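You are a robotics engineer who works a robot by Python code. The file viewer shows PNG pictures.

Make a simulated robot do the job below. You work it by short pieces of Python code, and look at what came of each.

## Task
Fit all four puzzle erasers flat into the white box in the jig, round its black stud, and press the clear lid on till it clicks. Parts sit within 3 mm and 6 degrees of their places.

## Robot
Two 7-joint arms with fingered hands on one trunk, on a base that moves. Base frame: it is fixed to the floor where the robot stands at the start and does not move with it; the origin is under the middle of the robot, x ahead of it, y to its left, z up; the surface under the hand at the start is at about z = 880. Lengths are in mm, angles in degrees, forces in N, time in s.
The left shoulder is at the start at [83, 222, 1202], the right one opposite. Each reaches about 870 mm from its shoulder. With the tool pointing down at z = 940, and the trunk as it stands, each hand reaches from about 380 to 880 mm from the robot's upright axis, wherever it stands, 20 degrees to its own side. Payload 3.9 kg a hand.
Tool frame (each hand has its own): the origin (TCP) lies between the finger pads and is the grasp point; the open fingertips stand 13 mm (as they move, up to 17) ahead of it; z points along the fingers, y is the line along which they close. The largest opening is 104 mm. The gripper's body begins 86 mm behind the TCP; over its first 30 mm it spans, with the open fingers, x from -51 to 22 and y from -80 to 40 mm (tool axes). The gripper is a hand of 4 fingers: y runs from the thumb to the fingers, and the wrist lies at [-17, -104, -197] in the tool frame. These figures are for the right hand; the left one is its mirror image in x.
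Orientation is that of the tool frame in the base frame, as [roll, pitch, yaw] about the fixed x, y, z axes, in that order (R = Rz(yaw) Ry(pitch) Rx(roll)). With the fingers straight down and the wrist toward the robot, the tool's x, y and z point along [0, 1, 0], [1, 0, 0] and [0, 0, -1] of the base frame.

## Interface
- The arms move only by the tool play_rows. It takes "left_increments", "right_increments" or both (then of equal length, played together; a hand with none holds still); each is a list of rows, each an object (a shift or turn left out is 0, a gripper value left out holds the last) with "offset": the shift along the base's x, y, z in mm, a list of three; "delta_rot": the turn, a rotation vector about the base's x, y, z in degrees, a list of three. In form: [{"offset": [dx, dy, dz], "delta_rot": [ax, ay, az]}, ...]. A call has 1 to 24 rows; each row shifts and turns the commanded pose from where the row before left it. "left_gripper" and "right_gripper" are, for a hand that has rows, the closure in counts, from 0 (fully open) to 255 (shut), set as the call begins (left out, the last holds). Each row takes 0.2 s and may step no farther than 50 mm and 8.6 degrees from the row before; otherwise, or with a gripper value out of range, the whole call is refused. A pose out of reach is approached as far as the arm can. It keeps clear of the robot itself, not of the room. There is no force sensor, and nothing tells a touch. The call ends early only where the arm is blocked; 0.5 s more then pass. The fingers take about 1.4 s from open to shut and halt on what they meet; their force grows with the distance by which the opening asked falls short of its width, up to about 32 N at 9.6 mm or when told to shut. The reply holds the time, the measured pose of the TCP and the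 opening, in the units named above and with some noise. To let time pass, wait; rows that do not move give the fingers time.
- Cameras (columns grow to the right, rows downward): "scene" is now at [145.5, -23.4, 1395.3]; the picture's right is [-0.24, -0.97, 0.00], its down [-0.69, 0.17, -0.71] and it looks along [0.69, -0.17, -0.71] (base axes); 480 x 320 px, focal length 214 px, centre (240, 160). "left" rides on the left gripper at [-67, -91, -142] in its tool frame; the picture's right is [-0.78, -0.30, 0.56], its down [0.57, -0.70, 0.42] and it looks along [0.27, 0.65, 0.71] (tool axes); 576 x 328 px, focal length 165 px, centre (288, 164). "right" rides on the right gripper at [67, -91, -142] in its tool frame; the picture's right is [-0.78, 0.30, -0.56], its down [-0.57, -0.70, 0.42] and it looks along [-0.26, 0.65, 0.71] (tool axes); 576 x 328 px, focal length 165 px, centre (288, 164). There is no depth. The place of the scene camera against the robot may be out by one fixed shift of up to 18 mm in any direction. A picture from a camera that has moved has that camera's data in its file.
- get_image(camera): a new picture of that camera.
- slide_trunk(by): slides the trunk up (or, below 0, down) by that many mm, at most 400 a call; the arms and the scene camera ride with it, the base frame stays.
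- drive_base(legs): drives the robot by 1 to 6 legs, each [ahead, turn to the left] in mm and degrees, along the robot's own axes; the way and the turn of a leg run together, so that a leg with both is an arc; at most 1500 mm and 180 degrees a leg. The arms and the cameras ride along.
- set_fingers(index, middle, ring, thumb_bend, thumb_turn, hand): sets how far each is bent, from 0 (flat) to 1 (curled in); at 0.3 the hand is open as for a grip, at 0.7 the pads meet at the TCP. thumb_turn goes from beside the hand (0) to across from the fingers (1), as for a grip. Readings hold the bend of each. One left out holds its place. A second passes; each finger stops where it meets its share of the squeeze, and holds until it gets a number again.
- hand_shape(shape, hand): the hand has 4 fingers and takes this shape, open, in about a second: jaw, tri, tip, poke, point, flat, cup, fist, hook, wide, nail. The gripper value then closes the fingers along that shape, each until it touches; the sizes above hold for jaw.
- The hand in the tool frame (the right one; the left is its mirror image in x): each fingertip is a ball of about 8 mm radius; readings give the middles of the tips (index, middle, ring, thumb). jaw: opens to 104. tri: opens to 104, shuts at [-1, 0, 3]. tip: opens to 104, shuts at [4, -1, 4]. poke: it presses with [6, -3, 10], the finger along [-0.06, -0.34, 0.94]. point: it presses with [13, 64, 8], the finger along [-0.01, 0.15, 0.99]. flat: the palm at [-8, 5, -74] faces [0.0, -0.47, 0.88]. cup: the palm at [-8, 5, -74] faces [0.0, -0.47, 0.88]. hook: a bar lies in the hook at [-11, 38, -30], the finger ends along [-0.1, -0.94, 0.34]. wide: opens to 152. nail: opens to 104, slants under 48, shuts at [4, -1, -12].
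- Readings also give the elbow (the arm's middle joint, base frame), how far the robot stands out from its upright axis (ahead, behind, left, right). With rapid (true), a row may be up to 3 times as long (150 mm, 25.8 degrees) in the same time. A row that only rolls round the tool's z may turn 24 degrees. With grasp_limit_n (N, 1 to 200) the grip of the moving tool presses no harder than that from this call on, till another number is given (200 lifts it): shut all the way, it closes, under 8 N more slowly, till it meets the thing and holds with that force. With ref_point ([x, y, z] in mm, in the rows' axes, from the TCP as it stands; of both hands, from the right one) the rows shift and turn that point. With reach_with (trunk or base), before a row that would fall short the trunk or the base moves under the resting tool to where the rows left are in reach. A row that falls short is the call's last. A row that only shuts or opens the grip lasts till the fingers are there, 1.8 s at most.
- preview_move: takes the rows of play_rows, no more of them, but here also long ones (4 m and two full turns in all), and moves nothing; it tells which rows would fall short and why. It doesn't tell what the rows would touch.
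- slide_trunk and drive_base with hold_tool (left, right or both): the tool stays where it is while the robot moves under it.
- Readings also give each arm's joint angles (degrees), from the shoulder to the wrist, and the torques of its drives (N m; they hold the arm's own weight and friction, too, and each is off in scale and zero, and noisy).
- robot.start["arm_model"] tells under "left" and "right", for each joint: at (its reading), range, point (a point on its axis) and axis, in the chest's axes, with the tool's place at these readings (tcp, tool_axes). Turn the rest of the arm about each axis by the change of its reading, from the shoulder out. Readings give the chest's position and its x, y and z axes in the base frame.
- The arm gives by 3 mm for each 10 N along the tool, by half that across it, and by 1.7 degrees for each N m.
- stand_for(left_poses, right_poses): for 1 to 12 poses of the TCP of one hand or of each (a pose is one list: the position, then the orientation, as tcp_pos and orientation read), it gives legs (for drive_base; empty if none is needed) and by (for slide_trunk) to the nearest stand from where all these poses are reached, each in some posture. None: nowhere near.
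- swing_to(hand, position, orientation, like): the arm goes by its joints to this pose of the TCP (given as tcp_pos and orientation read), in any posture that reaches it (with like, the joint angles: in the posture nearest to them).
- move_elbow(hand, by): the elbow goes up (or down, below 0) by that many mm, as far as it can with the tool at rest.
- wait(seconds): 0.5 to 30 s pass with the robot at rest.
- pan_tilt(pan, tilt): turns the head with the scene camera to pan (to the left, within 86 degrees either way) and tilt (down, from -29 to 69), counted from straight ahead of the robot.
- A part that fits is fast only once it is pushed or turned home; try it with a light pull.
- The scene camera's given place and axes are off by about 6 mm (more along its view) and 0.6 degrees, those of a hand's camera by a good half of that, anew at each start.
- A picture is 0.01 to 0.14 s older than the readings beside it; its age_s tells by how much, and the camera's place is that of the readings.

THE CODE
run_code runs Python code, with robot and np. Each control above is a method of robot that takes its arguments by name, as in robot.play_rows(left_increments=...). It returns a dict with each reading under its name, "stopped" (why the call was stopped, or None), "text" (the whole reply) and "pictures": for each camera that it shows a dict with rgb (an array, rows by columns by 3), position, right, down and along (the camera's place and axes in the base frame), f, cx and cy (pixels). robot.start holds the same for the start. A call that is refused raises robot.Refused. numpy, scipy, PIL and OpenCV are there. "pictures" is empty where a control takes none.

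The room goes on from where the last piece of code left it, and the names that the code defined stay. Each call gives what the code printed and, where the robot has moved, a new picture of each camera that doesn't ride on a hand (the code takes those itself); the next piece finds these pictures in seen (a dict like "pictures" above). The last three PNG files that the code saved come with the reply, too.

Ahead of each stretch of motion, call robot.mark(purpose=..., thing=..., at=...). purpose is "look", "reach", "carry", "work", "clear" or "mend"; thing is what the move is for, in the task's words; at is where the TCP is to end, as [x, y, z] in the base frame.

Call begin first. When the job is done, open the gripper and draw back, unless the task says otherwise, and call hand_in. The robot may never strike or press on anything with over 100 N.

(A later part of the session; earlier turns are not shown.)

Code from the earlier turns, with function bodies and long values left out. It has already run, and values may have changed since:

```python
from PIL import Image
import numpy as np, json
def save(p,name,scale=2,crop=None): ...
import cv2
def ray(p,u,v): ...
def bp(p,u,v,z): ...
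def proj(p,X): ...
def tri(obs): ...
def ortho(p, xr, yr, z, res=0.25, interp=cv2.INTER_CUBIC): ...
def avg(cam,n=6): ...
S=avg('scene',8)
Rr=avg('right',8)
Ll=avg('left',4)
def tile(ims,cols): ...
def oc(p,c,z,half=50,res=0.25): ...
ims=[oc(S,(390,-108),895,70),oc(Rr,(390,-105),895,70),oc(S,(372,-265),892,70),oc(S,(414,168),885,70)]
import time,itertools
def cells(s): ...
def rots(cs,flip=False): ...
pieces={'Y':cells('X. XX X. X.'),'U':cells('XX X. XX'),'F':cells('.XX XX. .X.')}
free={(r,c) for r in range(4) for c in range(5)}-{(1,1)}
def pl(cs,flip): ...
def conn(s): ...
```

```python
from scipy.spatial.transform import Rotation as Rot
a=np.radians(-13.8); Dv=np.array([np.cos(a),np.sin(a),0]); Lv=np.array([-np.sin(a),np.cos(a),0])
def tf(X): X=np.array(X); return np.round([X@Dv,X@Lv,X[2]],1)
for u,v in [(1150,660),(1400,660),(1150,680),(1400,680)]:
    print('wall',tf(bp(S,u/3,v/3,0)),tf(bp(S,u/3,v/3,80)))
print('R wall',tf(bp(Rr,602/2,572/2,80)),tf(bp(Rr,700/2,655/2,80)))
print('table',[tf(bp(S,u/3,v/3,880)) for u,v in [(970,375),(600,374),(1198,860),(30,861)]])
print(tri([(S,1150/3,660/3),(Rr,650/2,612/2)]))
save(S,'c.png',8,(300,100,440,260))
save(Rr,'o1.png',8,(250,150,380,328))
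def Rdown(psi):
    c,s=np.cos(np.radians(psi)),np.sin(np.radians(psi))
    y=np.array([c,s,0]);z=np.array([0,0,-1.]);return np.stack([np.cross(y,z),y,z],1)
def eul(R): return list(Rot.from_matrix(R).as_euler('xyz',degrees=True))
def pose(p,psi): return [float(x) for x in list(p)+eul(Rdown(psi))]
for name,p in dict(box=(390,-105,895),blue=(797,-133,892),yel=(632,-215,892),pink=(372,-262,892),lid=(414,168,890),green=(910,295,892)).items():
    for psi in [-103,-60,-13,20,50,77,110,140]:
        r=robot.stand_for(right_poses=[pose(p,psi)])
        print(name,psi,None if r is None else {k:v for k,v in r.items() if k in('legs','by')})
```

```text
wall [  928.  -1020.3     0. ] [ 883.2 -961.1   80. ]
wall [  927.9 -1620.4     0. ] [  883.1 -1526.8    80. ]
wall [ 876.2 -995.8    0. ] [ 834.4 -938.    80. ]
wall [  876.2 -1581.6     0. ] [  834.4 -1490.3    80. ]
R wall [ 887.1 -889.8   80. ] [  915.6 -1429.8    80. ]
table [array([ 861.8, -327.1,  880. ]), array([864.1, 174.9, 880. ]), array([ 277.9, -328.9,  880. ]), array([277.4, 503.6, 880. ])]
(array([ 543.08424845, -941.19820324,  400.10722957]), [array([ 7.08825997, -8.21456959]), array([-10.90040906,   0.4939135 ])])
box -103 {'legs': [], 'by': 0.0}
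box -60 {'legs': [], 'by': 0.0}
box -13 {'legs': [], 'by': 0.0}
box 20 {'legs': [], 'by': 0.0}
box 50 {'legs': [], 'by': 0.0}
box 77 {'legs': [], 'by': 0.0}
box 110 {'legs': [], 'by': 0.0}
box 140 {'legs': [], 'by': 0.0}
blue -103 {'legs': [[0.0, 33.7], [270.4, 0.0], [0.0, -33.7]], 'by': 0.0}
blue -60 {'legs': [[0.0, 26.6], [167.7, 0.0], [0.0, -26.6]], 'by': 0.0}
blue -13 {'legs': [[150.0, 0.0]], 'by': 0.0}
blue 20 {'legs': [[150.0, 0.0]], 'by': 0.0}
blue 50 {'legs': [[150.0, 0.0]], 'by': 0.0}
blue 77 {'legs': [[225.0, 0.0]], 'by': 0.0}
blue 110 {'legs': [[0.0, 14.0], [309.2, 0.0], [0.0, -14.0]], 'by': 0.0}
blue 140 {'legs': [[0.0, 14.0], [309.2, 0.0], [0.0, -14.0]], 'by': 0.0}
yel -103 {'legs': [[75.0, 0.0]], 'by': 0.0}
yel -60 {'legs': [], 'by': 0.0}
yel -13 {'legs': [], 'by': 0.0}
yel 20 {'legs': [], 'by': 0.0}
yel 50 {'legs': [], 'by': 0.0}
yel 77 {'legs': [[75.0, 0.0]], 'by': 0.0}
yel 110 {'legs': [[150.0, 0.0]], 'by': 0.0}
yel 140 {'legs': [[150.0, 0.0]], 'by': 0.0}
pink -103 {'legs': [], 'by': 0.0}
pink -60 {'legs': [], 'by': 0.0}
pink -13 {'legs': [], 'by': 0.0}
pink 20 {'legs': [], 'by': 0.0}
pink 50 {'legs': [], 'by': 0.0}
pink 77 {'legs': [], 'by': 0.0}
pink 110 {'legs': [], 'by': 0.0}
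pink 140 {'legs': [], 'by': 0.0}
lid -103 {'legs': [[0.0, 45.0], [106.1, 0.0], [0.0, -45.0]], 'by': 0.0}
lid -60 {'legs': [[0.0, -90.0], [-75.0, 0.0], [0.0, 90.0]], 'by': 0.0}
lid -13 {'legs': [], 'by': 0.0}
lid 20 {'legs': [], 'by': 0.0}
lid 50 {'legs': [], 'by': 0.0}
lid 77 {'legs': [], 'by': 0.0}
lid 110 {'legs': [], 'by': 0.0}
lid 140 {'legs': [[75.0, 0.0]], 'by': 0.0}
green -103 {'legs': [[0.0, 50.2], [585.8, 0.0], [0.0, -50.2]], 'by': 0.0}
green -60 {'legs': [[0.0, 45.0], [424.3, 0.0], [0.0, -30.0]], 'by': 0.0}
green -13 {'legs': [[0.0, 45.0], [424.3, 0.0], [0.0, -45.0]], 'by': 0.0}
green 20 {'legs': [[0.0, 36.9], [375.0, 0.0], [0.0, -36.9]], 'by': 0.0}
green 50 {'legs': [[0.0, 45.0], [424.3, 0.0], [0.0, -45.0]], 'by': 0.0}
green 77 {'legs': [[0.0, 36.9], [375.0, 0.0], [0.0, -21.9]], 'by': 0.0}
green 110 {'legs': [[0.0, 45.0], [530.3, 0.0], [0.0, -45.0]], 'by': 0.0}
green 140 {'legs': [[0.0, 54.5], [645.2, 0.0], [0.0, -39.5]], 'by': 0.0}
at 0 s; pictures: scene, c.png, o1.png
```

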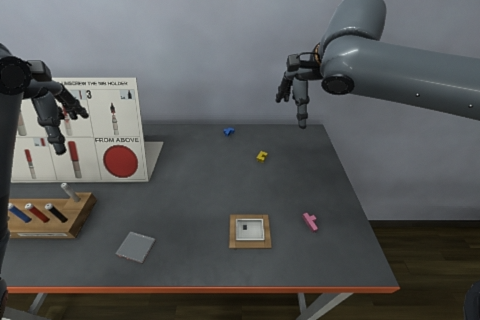

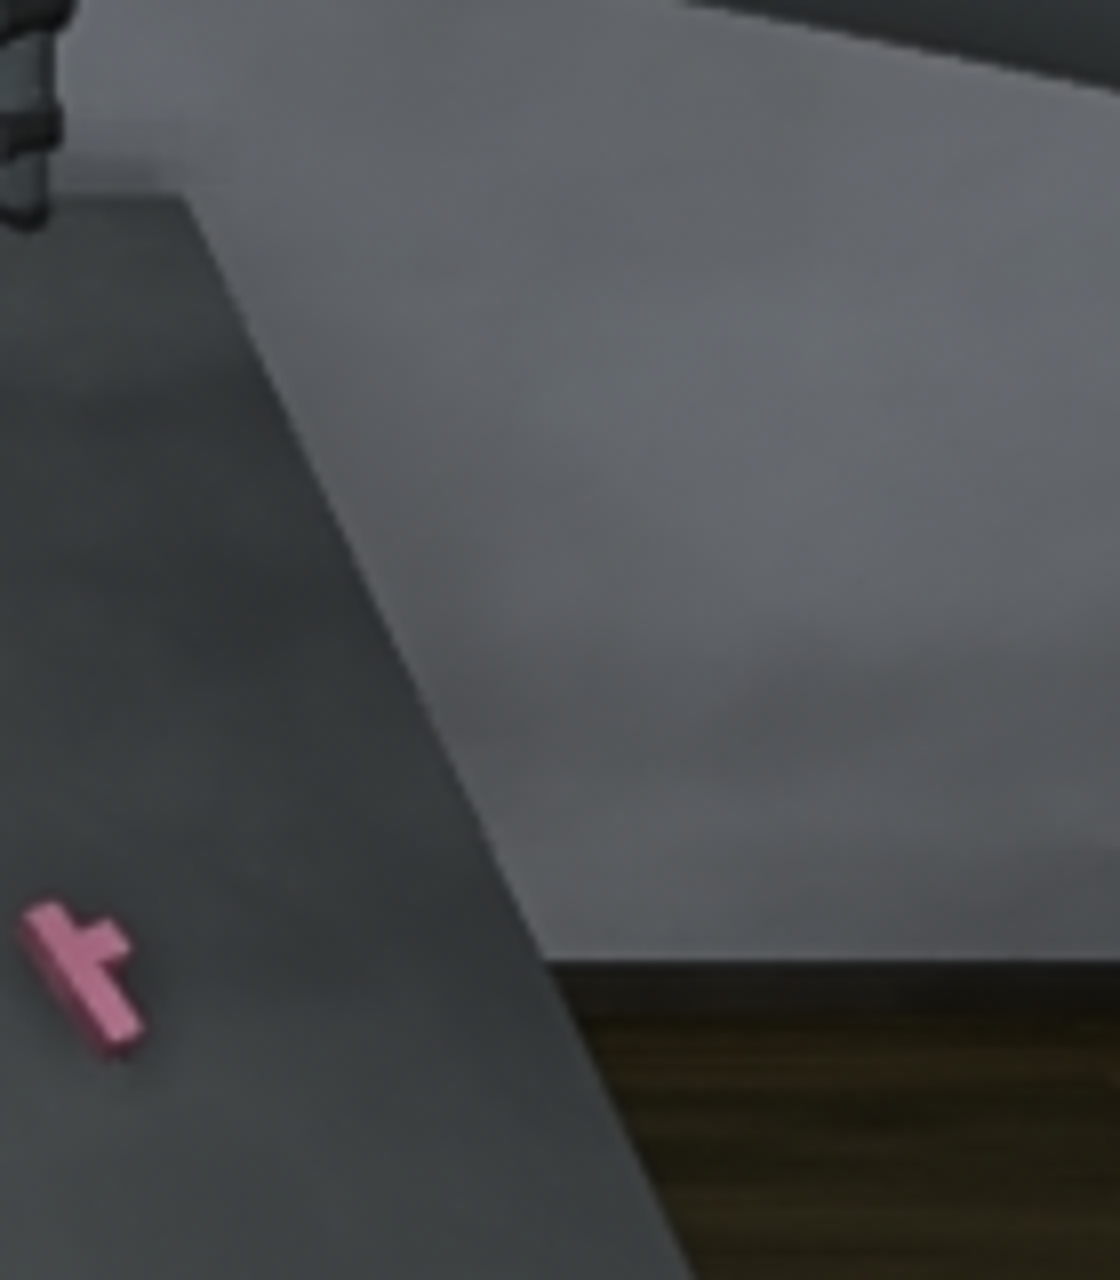

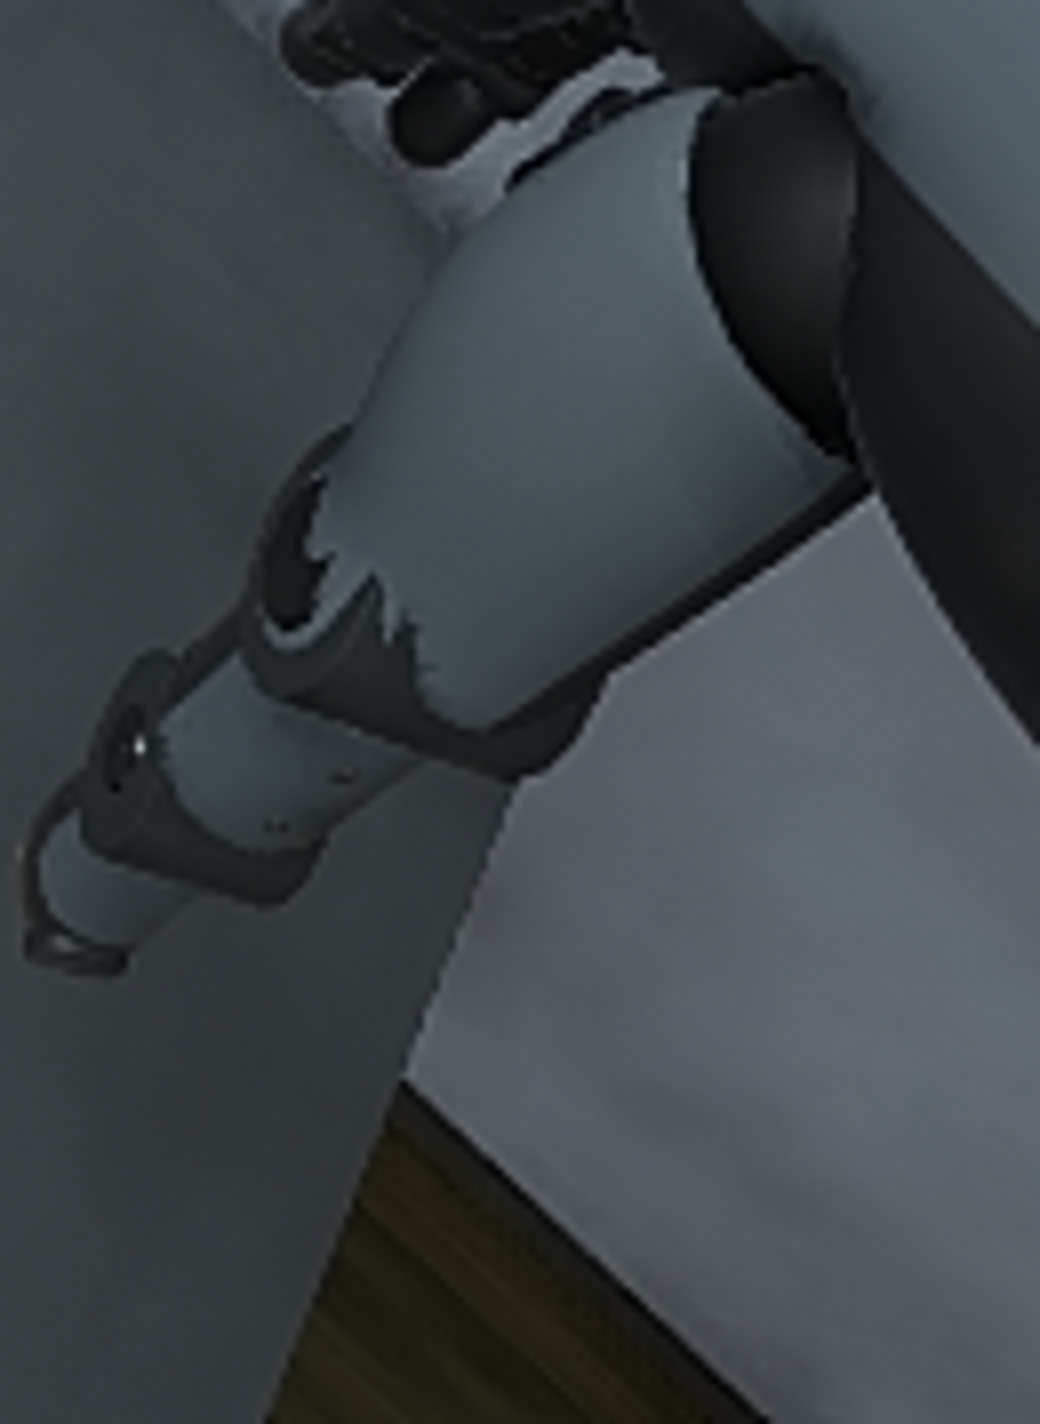

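```python
from scipy.optimize import least_squares
AM=robot.start['arm_model']
def rv(a,t):
    a=np.asarray(a,float);a=a/np.linalg.norm(a);K=np.array([[0,-a[2],a[1]],[a[2],0,-a[0]],[-a[1],a[0],0]])
    t=np.radians(t);return np.eye(3)+np.sin(t)*K+(1-np.cos(t))*K@K
def Rz(t): return rv([0,0,1],t)
def fk(h,q):
    m=AM[h];R=np.eye(3);t=np.zeros(3);pts=[];axs=[]
    for i in range(7):
        p=np.array(m['point'][i]);pts.append(R@p+t);axs.append(R@np.array(m['axis'][i]))
        Ri=rv(m['axis'][i],q[i]-m['at'][i]);ti=p-Ri@p
        t=R@ti+t;R=R@Ri
    return R@np.array(m['tcp'])+t,R@np.array(m['tool_axes']).T,np.array(pts),np.array(axs)
def ik(h,p,R,st,q0=None,margin=4,w=0.02,elbow=None):
    # st=(x,y,heading,chest z)
    B=Rz(st[2]);pc=B.T@(np.array(p)-[st[0],st[1],st[3]]);Rc=B.T@R
    rg=np.array(AM[h]['range']);lo=rg[:,0]+margin;hi=rg[:,1]-margin
    q0=np.clip(np.array(AM[h]['at'] if q0 is None else q0,float),lo+.01,hi-.01)
    def f(q):
        t,Rr_,pts,_=fk(h,q)
        e=[t-pc,Rot.from_matrix(Rr_@Rc.T).as_rotvec()*200,(q-q0)*w]
        if elbow is not None: e.append([0.1*(pts[3][2]+st[3]-elbow)])
        return np.concatenate(e)
    s=least_squares(f,q0,bounds=(lo,hi),max_nfev=60)
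    return s.x,np.linalg.norm(s.fun[:6])
tg=dict(box=(390,-105,897),blue=(797,-133,897),yel=(632,-215,897),pink=(372,-262,897),lid=(414,168,890))
for st in [(0,0,0,1197),(60,0,0,1150),(60,0,15,1150),(40,-30,20,1150),(60,0,30,1150)]:
    print(st)
    for n,psis in dict(box=[-103,-13,77],blue=[-40,50],yel=[-40,50,140],pink=[-82,8,98],lid=[-30,60]).items():
        o=[]
        for psi in psis:
            q,e=ik('right',tg[n],Rdown(psi),st); o.append((psi,round(e,1),np.round(q).astype(int).tolist()))
        print('  ',n,o)
```

```text
(0, 0, 0, 1197)
   box [(-103, np.float64(88.6), [66, 52, -76, 123, 82, -111, 168]), (-13, np.float64(0.1), [2, 29, -50, 140, -15, -104, 64]), (77, np.float64(0.2), [9, 57, -27, 140, 68, -70, -19])]
   blue [(-40, np.float64(0.3), [82, 10, -95, 24, 67, -63, 83]), (50, np.float64(14.0), [76, 19, -51, 21, 91, -54, -45])]
   yel [(-40, np.float64(0.0), [56, 56, -70, 103, 37, -86, 103]), (50, np.float64(0.0), [48, 64, -53, 96, 86, -49, -15]), (140, np.float64(1.6), [74, 23, -46, 22, 91, -110, -126])]
   pink [(-82, np.float64(28.9), [61, 74, -85, 140, 62, -111, 165]), (8, np.float64(28.5), [-62, 110, 14, 140, 0, -30, 98]), (98, np.float64(0.0), [34, 102, -51, 130, 128, -53, -77])]
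   lid [(-30, np.float64(0.0), [75, 3, -87, 97, 46, -111, 137]), (60, np.float64(0.0), [63, 28, -82, 115, 38, -59, 47])]
(60, 0, 0, 1150)
   box [(-103, np.float64(4.6), [158, 7, -130, 129, 160, -51, 168]), (-13, np.float64(12.4), [-38, -19, -58, 140, -60, -87, 19]), (77, np.float64(45.0), [3, 18, -12, 140, 60, -111, -27])]
   blue [(-40, np.float64(0.0), [74, 34, -75, 70, 46, -83, 96]), (50, np.float64(0.0), [66, 40, -54, 64, 85, -58, -20])]
   yel [(-40, np.float64(0.0), [55, 65, -66, 120, 40, -94, 107]), (50, np.float64(0.0), [46, 78, -51, 114, 88, -48, -7]), (140, np.float64(0.0), [58, 45, -41, 72, 104, -111, -101])]
   pink [(-82, np.float64(71.5), [138, 37, -143, 140, 115, -66, 168]), (8, np.float64(91.4), [-11, 143, -15, 140, 160, -8, -23]), (98, np.float64(0.2), [16, 123, -29, 140, 149, -48, -88])]
   lid [(-30, np.float64(0.0), [90, 4, -87, 109, 65, -111, 152]), (60, np.float64(0.0), [67, 29, -81, 126, 38, -67, 56])]
(60, 0, 15, 1150)
   box [(-103, np.float64(18.3), [156, 16, -142, 140, 160, -46, 168]), (-13, np.float64(131.8), [83, 50, -98, 140, 71, -111, 140]), (77, np.float64(58.0), [-23, 133, 9, 140, 160, -24, -60])]
   blue [(-40, np.float64(0.0), [62, 59, -67, 90, 45, -87, 101]), (50, np.float64(0.0), [51, 67, -48, 85, 89, -53, -13])]
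   yel [(-40, np.float64(0.0), [42, 92, -60, 133, 45, -86, 116]), (50, np.float64(0.0), [45, 109, -62, 124, 104, -29, -11]), (140, np.float64(0.0), [38, 69, -29, 88, 113, -106, -98])]
   pink [(-82, np.float64(117.7), [-5, 96, -9, 140, 88, -111, 149]), (8, np.float64(111.3), [45, 143, -90, 140, 160, -20, -48]), (98, np.float64(17.4), [39, 139, -69, 140, 160, -52, -106])]
   lid [(-30, np.float64(0.0), [90, 20, -89, 121, 72, -111, 163]), (60, np.float64(0.0), [59, 45, -78, 137, 32, -71, 63])]
(40, -30, 20, 1150)
   box [(-103, np.float64(23.1), [154, 18, -143, 138, 160, -48, 168]), (-13, np.float64(121.5), [82, 53, -97, 140, 71, -111, 142]), (77, np.float64(63.3), [-62, 108, 47, 140, 124, -36, -34])]
   blue [(-40, np.float64(0.0), [61, 61, -67, 88, 46, -87, 102]), (50, np.float64(0.0), [49, 70, -48, 84, 89, -52, -11])]
   yel [(-40, np.float64(0.0), [42, 94, -60, 132, 47, -86, 118]), (50, np.float64(0.0), [46, 111, -66, 125, 102, -27, -7]), (140, np.float64(0.0), [36, 72, -27, 87, 114, -104, -97])]
   pink [(-82, np.float64(113.9), [-2, 97, -12, 140, 91, -111, 155]), (8, np.float64(118.6), [43, 143, -89, 140, 160, -19, -43]), (98, np.float64(22.5), [42, 140, -73, 140, 160, -51, -104])]
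   lid [(-30, np.float64(0.0), [89, 22, -89, 116, 72, -111, 161]), (60, np.float64(0.0), [59, 47, -76, 134, 33, -71, 64])]
(60, 0, 30, 1150)
   box [(-103, np.float64(90.8), [-31, 143, 22, 140, 135, -77, 168]), (-13, np.float64(83.1), [-54, -19, -50, 140, -82, -83, 45]), (77, np.float64(90.4), [58, 134, -93, 140, 160, -41, -82])]
   blue [(-40, np.float64(0.0), [46, 86, -60, 105, 51, -83, 108]), (50, np.float64(0.0), [33, 96, -46, 96, 106, -39, -15])]
   yel [(-40, np.float64(4.1), [-11, 143, -29, 140, 57, -47, 139]), (50, np.float64(0.1), [72, 133, -100, 130, 115, -26, -26]), (140, np.float64(0.0), [38, 105, -54, 96, 139, -86, -114])]
   pink [(-82, np.float64(130.9), [-42, 143, 10, 140, 112, -81, 167]), (8, np.float64(132.7), [34, 143, -97, 140, 160, -8, -45]), (98, np.float64(54.8), [41, 143, -90, 134, 160, -55, -114])]
   lid [(-30, np.float64(13.1), [86, 38, -89, 132, 75, -111, 168]), (60, np.float64(0.1), [-3, 4, -42, 140, -5, -99, 9])]
at 0 s; pictures: none, as the robot has not moved
```

```python
qR0=np.array(AM['right']['at'])
def scan(h,p,st,psis,q0=None):
    ok=[]
    q=q0
    for psi in psis:
        q1,e=ik(h,p,Rdown(psi),st,q,margin=5,w=0.005)
        if e<0.7: ok.append(psi); q=q1
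    return ok
t0=time.time()
for st in [(0,0,0,1090),(0,0,0,1300),(0,0,0,1400),(0,0,0,1480),(30,0,0,1090),(30,0,0,1300),(30,0,0,1400),(30,0,0,1480),(60,0,0,1197),(60,0,0,1400),(60,0,0,1480)]:
    print(st)
    for n,psis in dict(box=[-13,-40,-70,-103,20,50,77,110,140,167],blue=[-40,50],yel=[-40,50,140],pink=[-82,8,98]).items():
        print('  ',n,sorted(scan('right',tg[n],st,psis)),end='')
    print()
print(time.time()-t0)
```

```text
(0, 0, 0, 1090)
   box [-103, -70]   blue [-40]   yel [-40, 50, 140]   pink [98]
(0, 0, 0, 1300)
   box [-40, -13, 20, 50, 77, 110, 140, 167]   blue []   yel [-40, 50]   pink [-82, 8, 98]
(0, 0, 0, 1400)
   box [-103, -70, -40, -13, 20, 50, 77, 110, 140, 167]   blue []   yel [-40, 50]   pink [-82, 8, 98]
(0, 0, 0, 1480)
   box [-103, -70, -40, -13, 20, 50, 77, 110, 140, 167]   blue []   yel [-40, 50]   pink [-82, 8, 98]
(30, 0, 0, 1090)
   box [-103]   blue [-40, 50]   yel [-40, 50, 140]   pink [98]
(30, 0, 0, 1300)
   box [-40, -13, 20, 50, 77, 110, 140, 167]   blue [-40]   yel [-40, 50, 140]   pink [-82, 8, 98]
(30, 0, 0, 1400)
   box [-103, -70, -40, -13, 20, 50, 77, 110, 140, 167]   blue []   yel [-40, 50]   pink [-82, 8, 98]
(30, 0, 0, 1480)
   box [-103, -70, -40, -13, 20, 50, 77, 110, 140, 167]   blue []   yel [-40, 50]   pink [-82, 8, 98]
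(60, 0, 0, 1197)
   box [140, 167]   blue [-40, 50]   yel [-40, 50, 140]   pink [98]
(60, 0, 0, 1400)
   box [-103, -70, -40, -13, 20, 50, 77, 110, 140, 167]   blue []   yel [-40, 50]   pink [-82, 8, 98]
(60, 0, 0, 1480)
   box [-103, -70, -40, -13, 20, 50, 77, 110, 140, 167]   blue []   yel [-40, 50]   pink [-82, 8, 98]
33.77651286125183
at 0 s; pictures: none, as the robot has not moved
```

```python
robot.mark(purpose='look',thing='white box and the table edge',at=[556,-248,1115])
r=robot.pan_tilt(pan=-13.8,tilt=68)
print(r['text'])
S2=avg('scene',8); save(S2,'c.png',3)
print({k:v for k,v in S2.items() if k!='rgb'})
```

```text
t: 1.3
left_tcp_pos: [570.2, 239.8, 1128.9]
left_orientation: [180.0, 0.0, 90.0]
left_opening: 104.0
left_shape: jaw
left_bend: [0.3, 0.3, 0.3, 0.3, 0.98]
left_fingertips: [[-11.6, 58.8, 3.0], [11.2, 59.9, 3.8], [35.5, 60.7, 0.1], [-0.3, -59.7, 1.1]]
left_joint angles: [40.4, 32.7, -4.6, 119.1, 32.6, -115.0, 30.2]
left_joint torques: [13.64, 5.39, 5.37, 4.08, -0.55, 0.62, 0.25]
left_elbow: [287.8, 349.7, 1039.9]
right_tcp_pos: [556.2, -248.3, 1114.9]
right_orientation: [-179.9, 0.0, 89.9]
right_opening: 103.4
right_shape: jaw
right_bend: [0.3, 0.3, 0.3, 0.3, 0.98]
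right_fingertips: [[12.0, 58.9, 3.0], [-11.2, 59.6, 3.9], [-35.7, 58.7, 0.0], [-0.2, -59.7, 0.9]]
right_joint angles: [61.3, 91.4, -47.6, 128.7, 72.9, -71.2, 58.5]
right_joint torques: [9.96, 6.63, 9.05, -1.85, -1.38, 0.48, 0.02]
right_elbow: [186.3, -493.5, 1260.3]
trunk travel left (down, up): [-650.0, 290.0]
robot x, y, heading: [-0.5, 2.6, 0.2]
stands out: [648.0, 235.0, 423.0, 560.0]
chest position: [0.0, -0.3, 1196.9]
chest axes: [[1.0, 0.0, -0.0002], [0.0, 1.0, 0.0], [0.0002, 0.0, 1.0]]
head pan, tilt: [-13.8, 68.1]
{'position': array([ 114. ,  -15.7, 1362. ]), 'right': array([-0.2386, -0.9711,  0.    ]), 'down': array([-0.901 ,  0.2214, -0.373 ]), 'along': array([ 0.3622, -0.089 , -0.9278]), 'f': 213.8, 'cx': 240.0, 'cy': 160.0, 'age_s': 0.04}
at 1 s; pictures: scene, c.png
```

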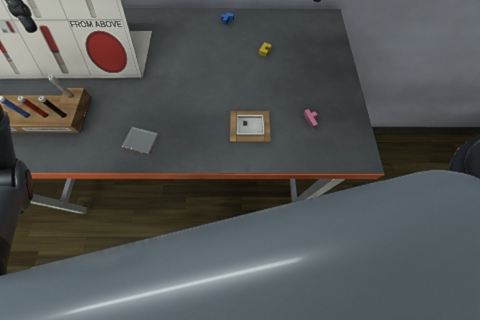

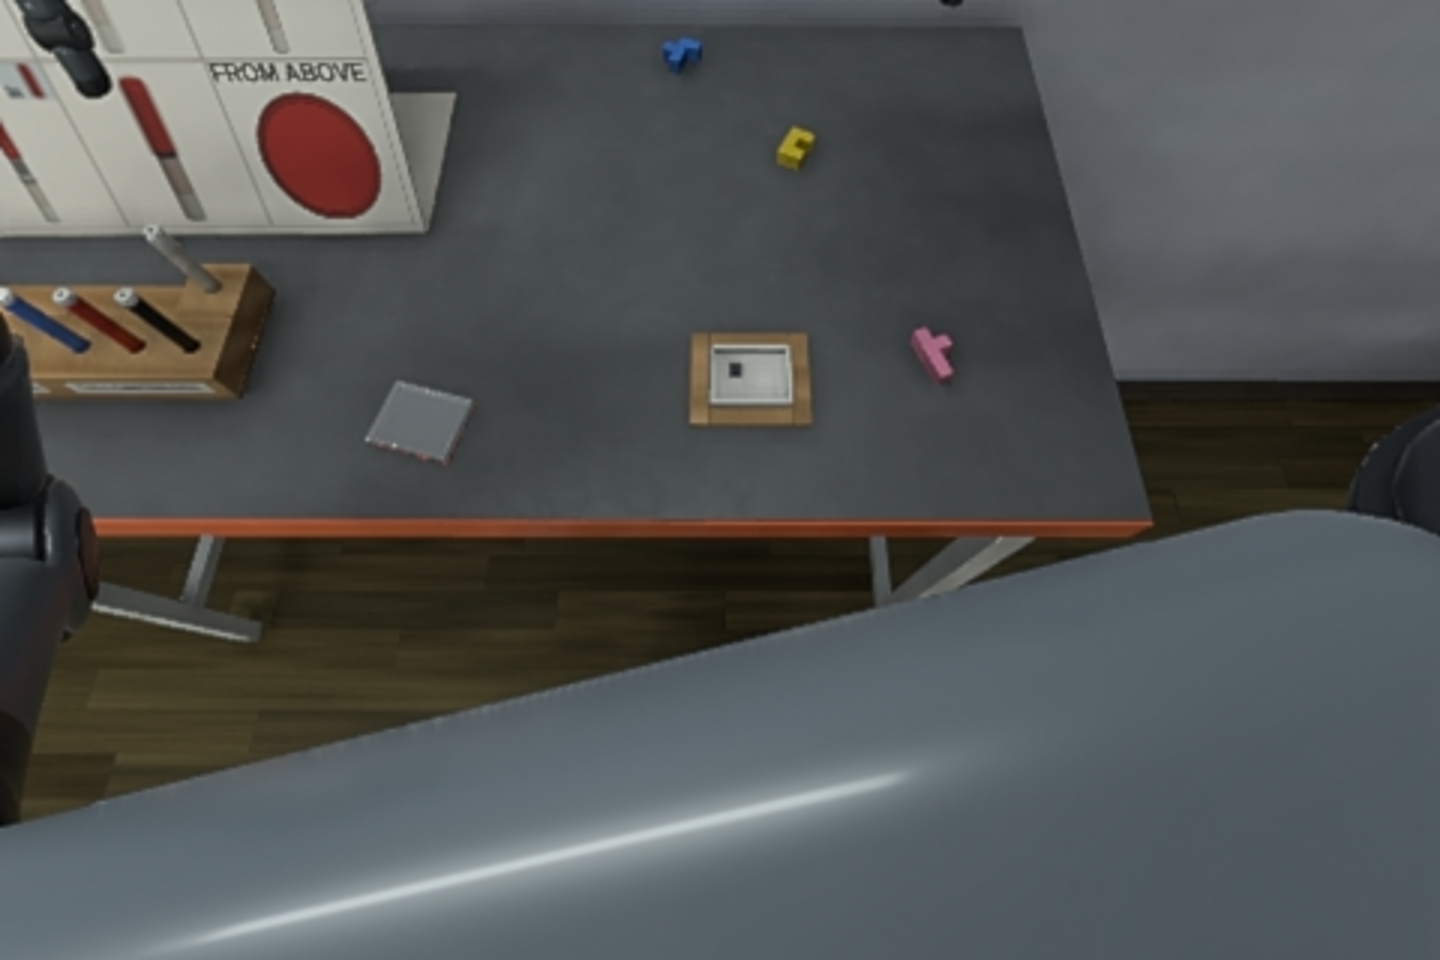

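```python
robot.mark(purpose='reach',thing='blue puzzle eraser',at=[797,-133,897])
r=robot.hand_shape(shape='tip',hand='right')
print(r['text'])
R1=avg('right',6); save(R1,'c.png',2)
print([tf(bp(S2,u/3,v/3,0)) for u,v in [(258,632),(1130,398),(1400,398)]])
```

```text
t: 2.2
left_tcp_pos: [570.2, 239.8, 1128.9]
left_orientation: [180.0, 0.0, 90.0]
left_opening: 104.0
left_shape: jaw
left_bend: [0.3, 0.3, 0.3, 0.3, 0.98]
left_fingertips: [[-11.6, 58.8, 3.0], [11.2, 59.9, 3.8], [35.5, 60.7, 0.1], [-0.3, -59.7, 1.1]]
left_joint angles: [40.4, 32.7, -4.6, 119.1, 32.6, -115.0, 30.2]
left_joint torques: [13.58, 5.83, 5.23, 4.09, -0.5, 0.68, 0.25]
left_elbow: [287.8, 349.7, 1039.9]
right_tcp_pos: [556.1, -248.3, 1114.9]
right_orientation: [-179.9, 0.0, 89.9]
right_opening: 98.4
right_shape: tip
right_bend: [0.32, 0.92, 0.91, 0.3, 0.98]
right_fingertips: [[12.3, 58.3, 3.4], [-11.3, -3.0, -43.7], [-29.8, -7.5, -48.2], [-0.2, -59.7, 0.9]]
right_joint angles: [61.3, 91.5, -47.6, 128.7, 72.9, -71.2, 58.5]
right_joint torques: [10.09, 6.82, 9.11, -2.17, -1.44, 0.41, 0.0]
right_elbow: [186.3, -493.5, 1260.3]
trunk travel left (down, up): [-650.0, 290.0]
robot x, y, heading: [-0.5, 2.6, 0.2]
stands out: [648.0, 235.0, 423.0, 560.0]
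chest position: [0.0, -0.3, 1196.9]
chest axes: [[1.0, 0.0, -0.0001], [0.0, 1.0, 0.0], [0.0001, 0.0, 1.0]]
head pan, tilt: [-13.8, 68.1]
[array([319.7, 977.3,  -0. ]), array([ 875.1, -977.3,    0. ]), array([  875.1, -1628.8,     0. ])]
at 2 s; pictures: scene, c.png
```

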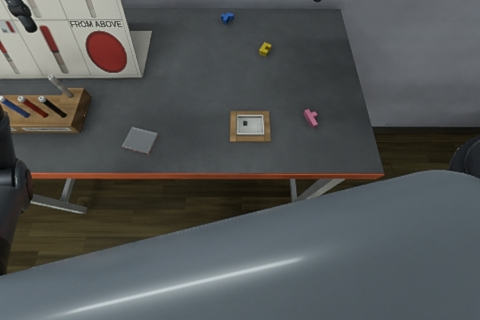

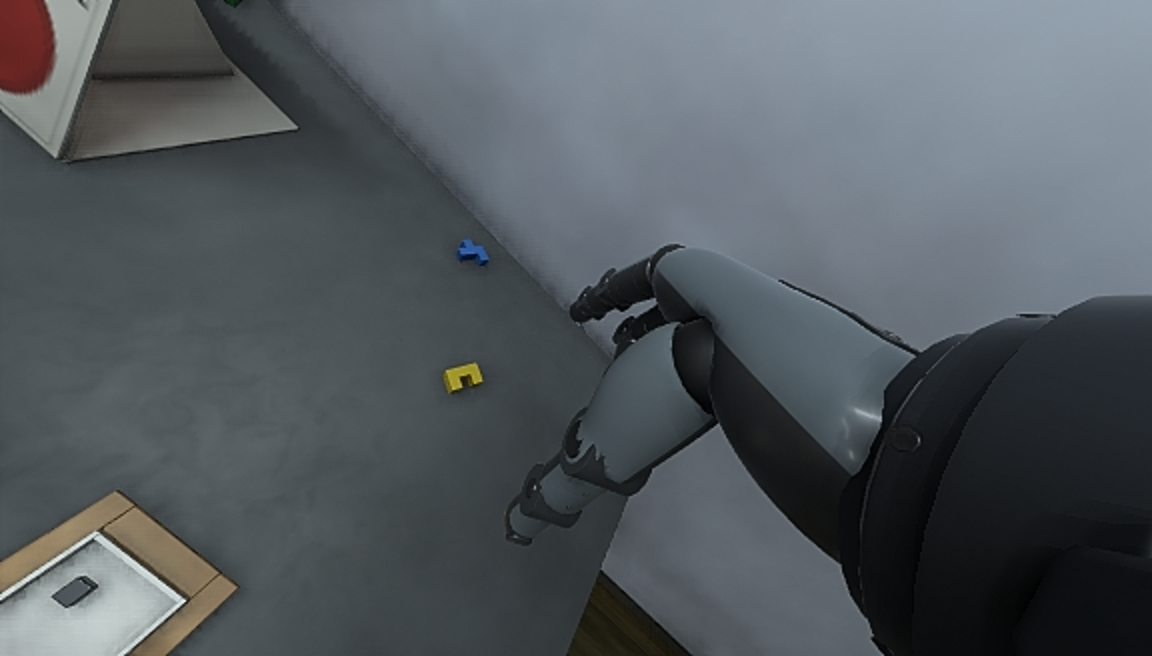

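```python
last=r
def Rof(r,h): return Rot.from_euler('xyz',r[h+'_orientation'],degrees=True).as_matrix()
def Pof(r,h): return np.array(r[h+'_tcp_pos'],float)
def psiof(R): return np.degrees(np.arctan2(R[1,1],R[0,1]))
from scipy.spatial.transform import Slerp
from scipy.interpolate import PchipInterpolator
def mkrows(p0,R0,wps,vmax=35,wmax=7,ease=True,nmin=1):
    # wps: list of (p,R); smooth path through them
    Ps=[np.array(p0,float)]+[np.array(w[0],float) for w in wps];Rs=[R0]+[w[1] for w in wps]
    c=[0]
    for i in range(len(wps)):
        d=np.linalg.norm(Ps[i+1]-Ps[i]);an=np.degrees(Rot.from_matrix(Rs[i+1]@Rs[i].T).magnitude())
        c.append(c[-1]+max(d/vmax,an/wmax,1e-3))
    c=np.array(c);fp=PchipInterpolator(c,np.array(Ps));sl=Slerp(c,Rot.from_matrix(Rs))
    n=max(nmin,int(np.ceil(c[-1])))
    while True:
        m=n+(2 if ease and n>=3 else 0)
        w=np.ones(m)
        if ease and n>=3: w[0]=w[-1]=0.35;w[1]=w[-2]=0.75
        s=np.clip(np.concatenate([[0],np.cumsum(w)/w.sum()])*c[-1],0,c[-1])
        P_=fp(s);R_=sl(s)
        rows=[dict(offset=[float(x) for x in P_[i+1]-P_[i]],delta_rot=[float(x) for x in (R_[i+1]*R_[i].inv()).as_rotvec(degrees=True)]) for i in range(m)]
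        if max(np.linalg.norm(x['offset']) for x in rows)<49 and max(np.linalg.norm(x['delta_rot']) for x in rows)<8.5: return rows
        n+=1
def brief(r,h='right'):
    R=Rof(r,h)
    print('t',r['t'],'stopped',r['stopped'],'tcp',r[h+'_tcp_pos'],'ori',r[h+'_orientation'],'psi %.2f'%psiof(R),'open',r[h+'_opening'],'tips',r[h+'_fingertips'][0],r[h+'_fingertips'][3],'bend',r[h+'_bend'])
    print('   q',r[h+'_joint angles'],'tq',r[h+'_joint torques'],'elbow',r[h+'_elbow'],'chest',r['chest position'],'base',r['robot x, y, heading'])
def prev(h,wps,**k):
    rows=mkrows(Pof(last,h),Rof(last,h),wps,**k)
    x=robot.preview_move(**{h+'_increments':rows}); print(len(rows),x['text'] if 'text' in x else x)
def go(h,wps,grip=None,vmax=35,wmax=7,nmin=1,ease=True,**kw):
    global last
    rows=mkrows(Pof(last,h),Rof(last,h),wps,vmax=vmax,wmax=wmax,nmin=nmin,ease=ease)
    for i in range(0,len(rows),24):
        a={h+'_increments':rows[i:i+24]};a.update(kw)
        if grip is not None:a[h+'_gripper']=int(grip)
        last=robot.play_rows(**a)
        if last['stopped']: print(last['text']);break
    brief(last,h);return last
prev('right',[((793,-137,960),Rdown(6)),((793,-137,894),Rdown(6))])
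CAM={'right':(np.array([67,-91,-142.]),np.array([[-0.78,0.30,-0.56],[-0.57,-0.70,0.42],[-0.26,0.65,0.71]]))}
def fakecam(p,R):
    o,A=CAM['right'];return dict(position=np.array(p)+R@o,right=R@A[0],down=R@A[1],along=R@A[2],f=165.4,cx=288,cy=164)
for p,psi in [((620,-220,1080),6),((620,-220,1080),15),((680,-190,1040),15),((680,-190,1040),25),((793,-137,960),6)]:
    c=fakecam(p,Rdown(psi));print(p,psi,proj(c,[[915,300,885],[797,-133,890],[632,-215,890],[390,-105,890]]).round(0).tolist())
```

```text
13 every row is in reach
right fingertips at the last pose, as now bent (base frame): [[849.0, -118.0, 891.0], [791.0, -147.0, 938.0], [789.0, -166.0, 942.0], [733.0, -142.0, 893.0]]
(620, -220, 1080) 6 [[135.0, 3.0], [247.0, 142.0], [233.0, 217.0], [-53.0, 392.0]]
(620, -220, 1080) 15 [[179.0, 18.0], [258.0, 147.0], [234.0, 218.0], [-56.0, 339.0]]
(680, -190, 1040) 15 [[166.0, 9.0], [258.0, 161.0], [229.0, 256.0], [-336.0, 578.0]]
(680, -190, 1040) 25 [[207.0, 27.0], [267.0, 166.0], [223.0, 254.0], [-314.0, 442.0]]
(793, -137, 960) 6 [[57.0, -46.0], [259.0, 206.0], [236.0, 432.0], [996.0, -818.0]]
at 2 s; pictures: scene
```

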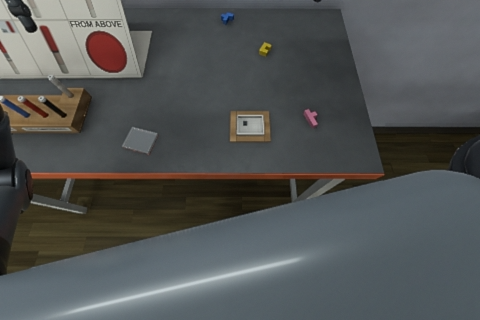

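```python
V=[]  # views
def snap(h='right',n=6,tag=''):
    rs=[robot.get_image(camera=h) for i in range(n)]
    ps=[x['pictures'][h] for x in rs]
    p=dict(ps[-1]); p['rgb']=np.mean([q['rgb'].astype(float) for q in ps],0).round().astype('uint8')
    for k in ['position','right','down','along']: p[k]=np.mean([q[k] for q in ps],0)
    p['cam']=h;p['tag']=tag
    hh=h if h!='scene' else 'right'
    rr=rs[-1] if hh+'_tcp_pos' in rs[-1] else last
    p['tcp']=Pof(rr,hh);p['R']=Rof(rr,hh);p['tips']=np.array(rr[hh+'_fingertips'])
    V.append(p);print('view',len(V)-1,tag,p['position'].round(1),p['tcp']);return p
v0=snap(tag='start')
robot.mark(purpose='reach',thing='blue puzzle eraser',at=[793,-137,894])
go('right',[((660,-200,1050),Rdown(14))],grip=175)
v1=snap(tag='mid'); save(v1,'c.png',2)
Image.fromarray(tile([oc(v1,(915,300),893,70),oc(v1,(797,-133),893,70),oc(v1,(632,-215),893,70)],3)).save('o1.png')
```

```text
view 0 start [ 465.4 -181.1 1257.4] [ 556.1 -248.3 1114.9]
t 3.9 stopped None tcp [659.8, -199.2, 1050.5] ori [-179.7, 0.1, 103.9] psi 13.90 open 30.8 tips [7.8, 18.0, 3.2] [0.2, -21.9, 2.5] bend [0.63, 0.93, 0.96, 0.58, 1.0]
   q [63.9, 67.9, -55.4, 104.8, 66.2, -64.8, 39.8] tq [13.61, 7.58, 9.84, 0.77, -1.34, 0.74, 0.02] elbow [275.5, -441.2, 1201.8] chest [0.1, -0.2, 1196.9] base [-0.5, 2.6, 0.2]
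view 1 mid [ 557.1 -156.4 1191.1] [ 659.8 -199.2 1050.5]
at 4 s; pictures: scene, c.png, o1.png
```

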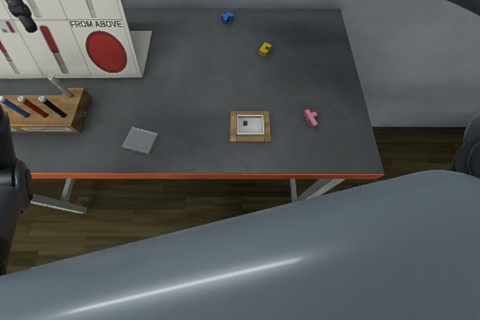

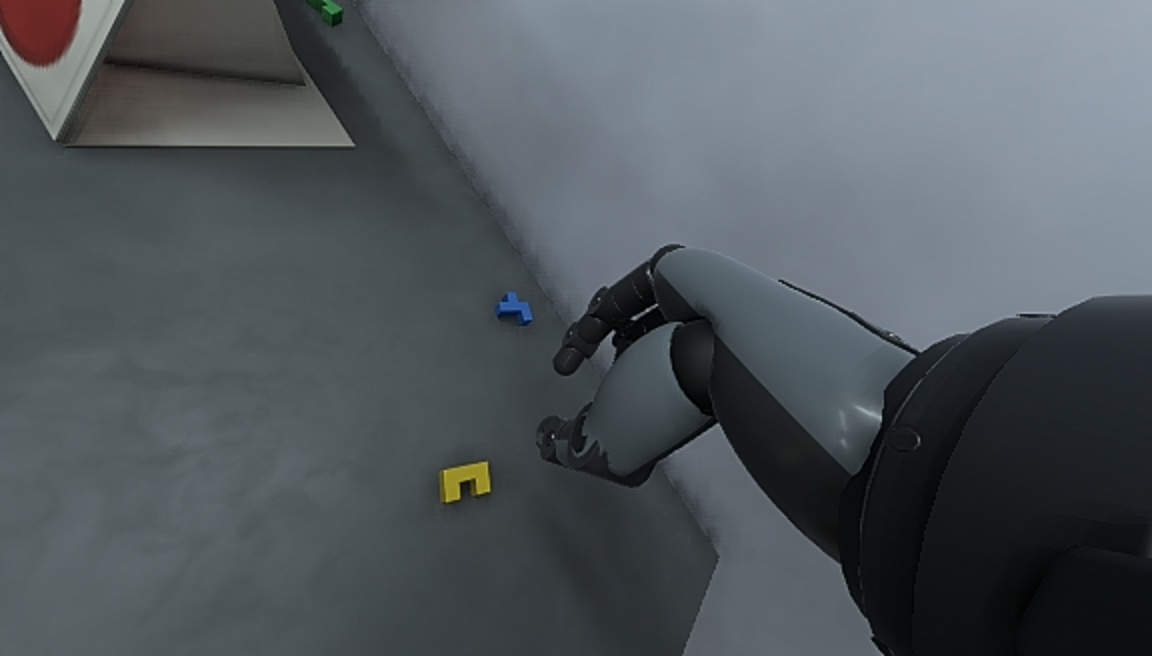

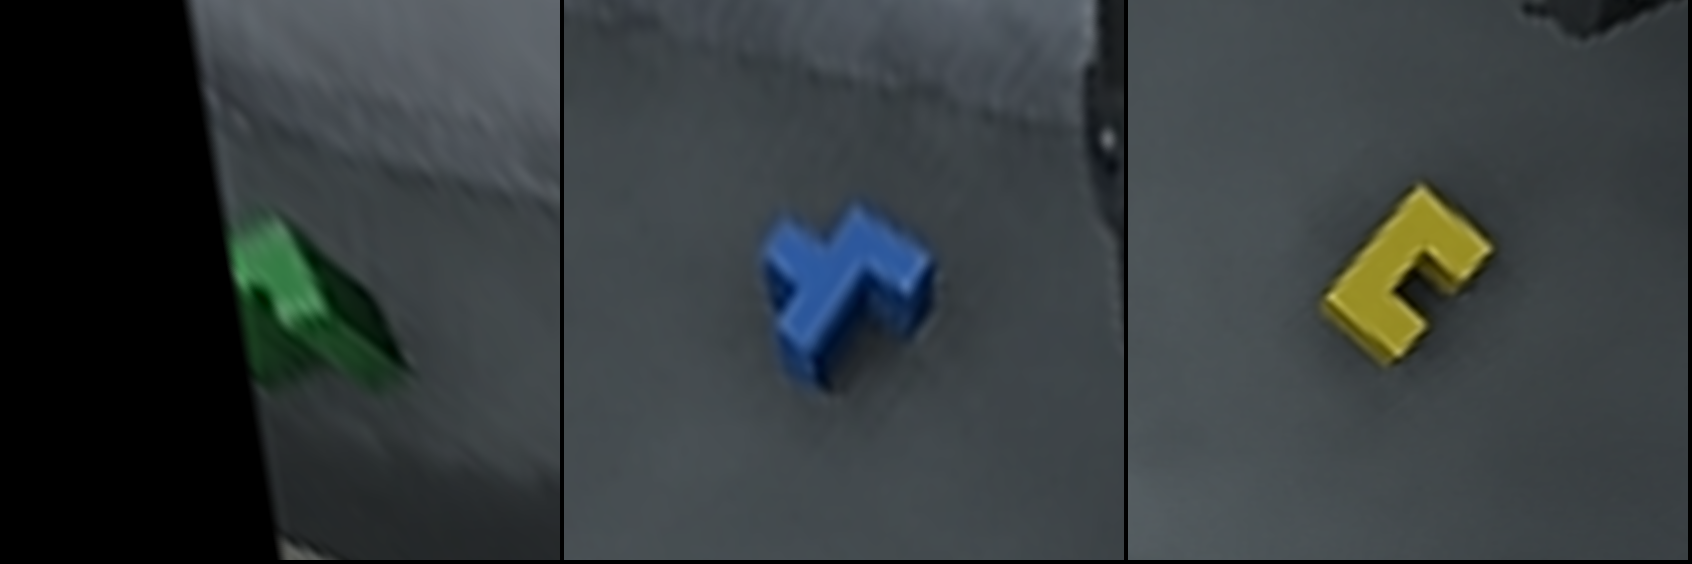

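```python
from scipy.ndimage import map_coordinates, gaussian_filter, spline_filter
from PIL import ImageDraw
SOL=['ggUUU','g#UFU','gYFFF','YYYYF']
CELLS={k:[(r,c) for r in range(4) for c in range(5) if SOL[r][c]==k] for k in 'gUFY'}
CEN={k:np.mean(v,0) for k,v in CELLS.items()}
# object frame: x = far (-row), y = left (-col), origin at the centroid, on the underside
def outline(cs):
    E={}
    for r,c in cs:
        x,y=-r,-c
        for (dr,dc),a,b in [((-1,0),(x+.5,y-.5),(x+.5,y+.5)),((0,-1),(x+.5,y+.5),(x-.5,y+.5)),((1,0),(x-.5,y+.5),(x-.5,y-.5)),((0,1),(x-.5,y-.5),(x+.5,y-.5))]:
            if (r+dr,c+dc) not in cs:E[a]=b
    s=next(iter(E));pts=[s]
    while E[pts[-1]]!=s:pts.append(E[pts[-1]])
    pts=np.array(pts);o=[];nn=[]
    for i in range(len(pts)):
        d0=pts[i]-pts[i-1];d1=pts[(i+1)%len(pts)]-pts[i]
        if abs(d0@d1)<.5:o.append(pts[i]);nn.append(np.array([-d0[1],d0[0]])+np.array([-d1[1],d1[0]]))
    return np.array(o),np.array(nn)
OUT={k:outline(v) for k,v in CELLS.items()}
def prism(poly,z0,z1,bottom=True,vert=True):
    S_=[]
    for i in range(len(poly)):
        a,b=poly[i],poly[(i+1)%len(poly)]
        S_.append([[*a,z1],[*b,z1]])
        if bottom:S_.append([[*a,z0],[*b,z0]])
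        if vert:S_.append([[*a,z0],[*a,z1]])
    return S_
def rect(a,b,c=(0,0)): return np.array([[a,-b],[a,b],[-a,b],[-a,-b]])+c
def geom(k,p):
    pit=p['pitch']
    if k in CELLS:
        o,nn=OUT[k];poly=(o+CEN[k])*pit+nn*p['inset']
        segs=prism(poly,0,p['H']);bx=[]
        for r,c in CELLS[k]:
            for dr,dc in [(1,0),(0,1)]:
                if (r+dr,c+dc) in CELLS[k]:
                    lo=(np.array([-r-dr-.5,-c-dc-.5])+CEN[k])*pit+p['inset'];hi=(np.array([-r+.5,-c+.5])+CEN[k])*pit-p['inset']
                    bx.append([[*lo,0],[*hi,p['H']]])
        return np.array(segs,float),np.array(bx,float)
    if k=='B':
        a,b=2*pit+p['gap'],2.5*pit+p['gap'];w=p['wall'];A,B_=a+w,b+w;hw,hf,hj,hs=p['hw'],p['hf'],p['hj'],p['hs'];sc=np.array([.5,1])*pit;s=p['stud']
        segs=prism(rect(a,b),hf,hw,vert=False)+prism(rect(A,B_),hj,hw,vert=False)+prism(rect(s,s,sc),hf,hs)+prism(rect(p['ja'],p['jb']),0,hj)
        bx=[[[a,-B_,0],[A,B_,hw]],[[-A,-B_,0],[-a,B_,hw]],[[-A,b,0],[A,B_,hw]],[[-A,-B_,0],[A,-b,hw]],[[*(sc-s),0],[*(sc+s),hs]],
            [[A,-p['jb'],0],[p['ja'],p['jb'],hj]],[[-p['ja'],-p['jb'],0],[-A,p['jb'],hj]],[[-p['ja'],B_,0],[p['ja'],p['jb'],hj]],[[-p['ja'],-p['jb'],0],[p['ja'],-B_,hj]]]
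        return np.array(segs,float),np.array(bx,float)
    if k=='L':
        return np.array(prism(rect(p['la'],p['lb']),0,p['lh']),float),np.array([[[-p['la'],-p['lb'],0],[p['la'],p['lb'],p['lh']]]],float)
def opose(n,p,v=None):
    # n like 'F0'; held objects (name ends with h) are given in the tool frame turned z-up
    R=Rot.from_rotvec([p.get(n+'.rx',0),p.get(n+'.ry',0),0],degrees=True).as_matrix()@Rz(p[n+'.a'])
    t=np.array([p[n+'.x'],p[n+'.y'],p.get(n+'.z',0.)])
    if n.endswith('h'):
        M=v['R']@Rdown(0).T
        return M@R,v['tcp']+M@t
    return R,t+[0,0,p['zt']]
def ccam(v,p):
    c=v.get('cam','scene');A=np.stack([v['right'],v['down'],v['along']],1)
    U_,_,W_=np.linalg.svd(A);A=U_@W_
    dt=np.array([p.get(c+'.t%d'%i,0) for i in range(3)]);dr=np.array([p.get(c+'.r%d'%i,0) for i in range(3)])
    A2=A@Rot.from_rotvec(dr,degrees=True).as_matrix()
    q=dict(v);q.update(position=v['position']+A@dt,right=A2[:,0],down=A2[:,1],along=A2[:,2],f=v['f']*(1+p.get(c+'.f',0)/100));return q
def hidden(X,o,occ):
    h=np.zeros(len(X),bool)
    for R,t,bx in occ:
        a=(X-t)@R;d=(o-t)@R-a
        d=np.where(abs(d)<1e-9,1e-9,d)
        for lo,hi in bx:
            t0=(lo+.03-a)/d;t1=(hi-.03-a)/d
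            tn=np.minimum(t0,t1).max(1);tx=np.maximum(t0,t1).min(1)
            h|=(tn<tx)&(tx>0)&(tn<1)
    return h
def samples(v,names,p,step=1.0):
    c=ccam(v,p);occ=[];G={}
    for n in names:
        sg,bx=geom(n[0],p);R,t=opose(n,p,v);occ.append((R,t,bx));G[n]=(sg,R,t)
    out=[]
    for n in names:
        sg,R,t=G[n];W=sg@R.T+t
        for i,(A,B_) in enumerate(W):
            if min((A-c['position'])@c['along'],(B_-c['position'])@c['along'])<20: continue
            uv=proj(c,[A,B_]);L=np.linalg.norm(uv[1]-uv[0])
            if L<0.5 or L>1500: continue
            m=max(1,int(L/step));s=(np.arange(m)+.5)/m;X=A+s[:,None]*(B_-A)
            ok=~hidden(X,c['position'],occ);q=proj(c,X);d=(uv[1]-uv[0])/L
            ok&=(q[:,0]>4)&(q[:,1]>4)&(q[:,0]<2*c['cx']-4)&(q[:,1]<2*c['cy']-4)
            for j in np.nonzero(ok)[0]: out.append((n,i,s[j],q[j],d))
    return out
def coef(v):
    if '_c' not in v: v['_c']=[spline_filter(v['rgb'][:,:,k].astype(float),3) for k in range(3)]
    return v['_c']
def measure(v,names,p,rng=2.0,sep=2.0,thr=5,skip=None):
    sm=samples(v,names,p)
    if not sm: return []
    Q=np.array([s[3] for s in sm]);D=np.array([s[4] for s in sm]);N=np.stack([-D[:,1],D[:,0]],1)
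    ids=np.array([names.index(s[0])*1000+s[1] for s in sm])
    dd=np.linalg.norm(Q[:,None]-Q[None],axis=2);dd[ids[:,None]==ids[None]]=99;near=dd.min(1)
    ts=np.arange(-rng-.5,rng+.51,0.1);prof=0
    for o in (-.6,0,.6):
        pts=Q[:,None]+N[:,None]*ts[None,:,None]+D[:,None]*o
        prof=prof+np.stack([map_coordinates(cf,[pts[...,1]-.5,pts[...,0]-.5],order=3,prefilter=False,mode='nearest') for cf in coef(v)],-1)/3
    g=np.linalg.norm(prof[:,10:]-prof[:,:-10],axis=2);tt=ts[5:-5];out=[]
    mask=v.get('mask')
    for i,s in enumerate(sm):
        if near[i]<sep or (skip and skip(s[0],s[1])): continue
        if mask is not None and mask[int(Q[i,1]),int(Q[i,0])]: continue
        gi=np.where(abs(tt)<=min(rng,max(near[i]*.55,1.0)),g[i],0);j=gi.argmax()
        if j<1 or j>len(tt)-2 or gi[j-1]==0 or gi[j+1]==0 or gi[j]<thr: continue
        off=tt[j]+0.05*(gi[j-1]-gi[j+1])/(gi[j-1]-2*gi[j]+gi[j+1]-1e-9)
        out.append((s[0],s[1],s[2],Q[i]+N[i]*off,N[i],gi[j]))
    return out
def pack(ms):
    o={}
    for n in set(m[0] for m in ms):
        x=[m for m in ms if m[0]==n]
        o[n]=(np.array([m[1] for m in x]),np.array([m[2] for m in x]),np.array([m[3] for m in x]),np.array([m[4] for m in x]),np.minimum(1,np.array([m[5] for m in x])/30))
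    return o
def resid(v,pk,p,G):
    c=ccam(v,p);o=[]
    for n,(i,s,q,N,w) in pk.items():
        if n[0] not in G:G[n[0]]=geom(n[0],p)[0]
        sg=G[n[0]];R,t=opose(n,p,v);X=(sg[i,0]+s[:,None]*(sg[i,1]-sg[i,0]))@R.T+t
        o.append(((proj(c,X)-q)*N).sum(1)*w)
    return np.concatenate(o) if o else np.zeros(0)
def fit(obs,p,free,prior={},rngs=(3,2,1.5,1.2),extra=None,verbose=True,sep=2.0,skip=None,thr=5):
    p=dict(p)
    for k in free:p.setdefault(k,0.)
    for rng in rngs:
        pks=[pack(measure(v,nm,p,rng,sep,thr,skip)) for v,nm in obs]
        def f(x):
            q=dict(p);q.update(zip(free,x));G={}
            r_=np.concatenate([resid(v,pk,q,G) for (v,nm),pk in zip(obs,pks)])/0.35
            r_=np.sign(r_)*np.sqrt(np.log1p(r_**2))
            e=[r_,[(q[k]-m)/s for k,(m,s) in prior.items() if k in free]]
            if extra:e.append(extra(q))
            return np.concatenate(e)
        x0=np.array([p[k] for k in free],float)
        s=least_squares(lambda d:f(x0+d-1),np.ones(len(x0)),diff_step=1e-4,max_nfev=25);p.update(zip(free,x0+s.x-1))
    if verbose:
        sd=np.sqrt(np.diag(np.linalg.pinv(s.jac.T@s.jac)))
        print(' '.join('%s=%.2f(%.2f)'%(k,p[k],e) for k,e in zip(free,sd)))
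        print('rms',[(len(x),round(float(np.sqrt(np.mean(x**2))),2)) for x in [resid(v,pk,p,{}) for (v,nm),pk in zip(obs,pks)] if len(x)])
    return p
def overlay(v,names,p,size=560,pad=10,meas=False,around=None,gamma=1):
    sm=samples(v,names,p,0.5);Q=np.array([s[3] for s in sm if around is None or s[0] in around])
    lo=Q.min(0)-pad;hi=Q.max(0)+pad;w=max(hi-lo);c=(lo+hi)/2;lo=c-w/2;k=size/w
    g=(np.arange(size)+.5)/k
    mx,my=np.meshgrid(g+lo[0]-.5,g+lo[1]-.5)
    a=cv2.remap(v['rgb'],mx.astype('float32'),my.astype('float32'),cv2.INTER_CUBIC)
    a=(255*(a/255.)**gamma).astype('uint8')
    im=Image.fromarray(a);d=ImageDraw.Draw(im)
    for s in sm:
        x,y=(s[3]-lo)*k;d.rectangle([x-.5,y-.5,x+.5,y+.5],fill=(255,0,0))
    if meas:
        for m in measure(v,names,p,1.2):
            x,y=(m[3]-lo)*k;d.rectangle([x-1,y-1,x+1,y+1],fill=(0,255,0))
    return np.array(im)
def xya(n): return [n+'.x',n+'.y',n+'.a']
def setp(p,n,x,y,a,**k):
    p.update({n+'.x':x,n+'.y':y,n+'.a':a});p.update({n+'.'+i:j for i,j in k.items()})
for v in (S,S2):v['cam']='scene'
Ll['cam']='left'
PR=dict(pitch=12,inset=.3,H=14,zt=880,gap=.3,wall=2,hw=13,hf=2,hj=9,hs=10,stud=5,ja=43,jb=50)
setp(PR,'F0',797,-133,50);setp(PR,'U0',632,-215,50);setp(PR,'B0',390,-103,-13);setp(PR,'Y0',374,-264,-82)
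for n,vs in [('F0',[v1]),('U0',[v1])]:
    PR=fit([(v,[n]) for v in vs],PR,xya(n),rngs=(4,3,2,1.5))
Image.fromarray(tile([overlay(v,[n],PR,400,meas=True) for v,n in [(v1,'F0'),(v0,'F0'),(v1,'U0'),(v0,'U0'),(v0,'B0'),(S2,'B0')]],3)).save('o1.png')
```

```text
F0.x=799.16(0.39) F0.y=-131.07(0.53) F0.a=57.67(2.13)
rms [(14, 0.17)]
U0.x=634.60(0.13) U0.y=-213.67(0.13) U0.a=50.39(0.72)
rms [(65, 0.35)]
at 4 s; pictures: o1.png
```

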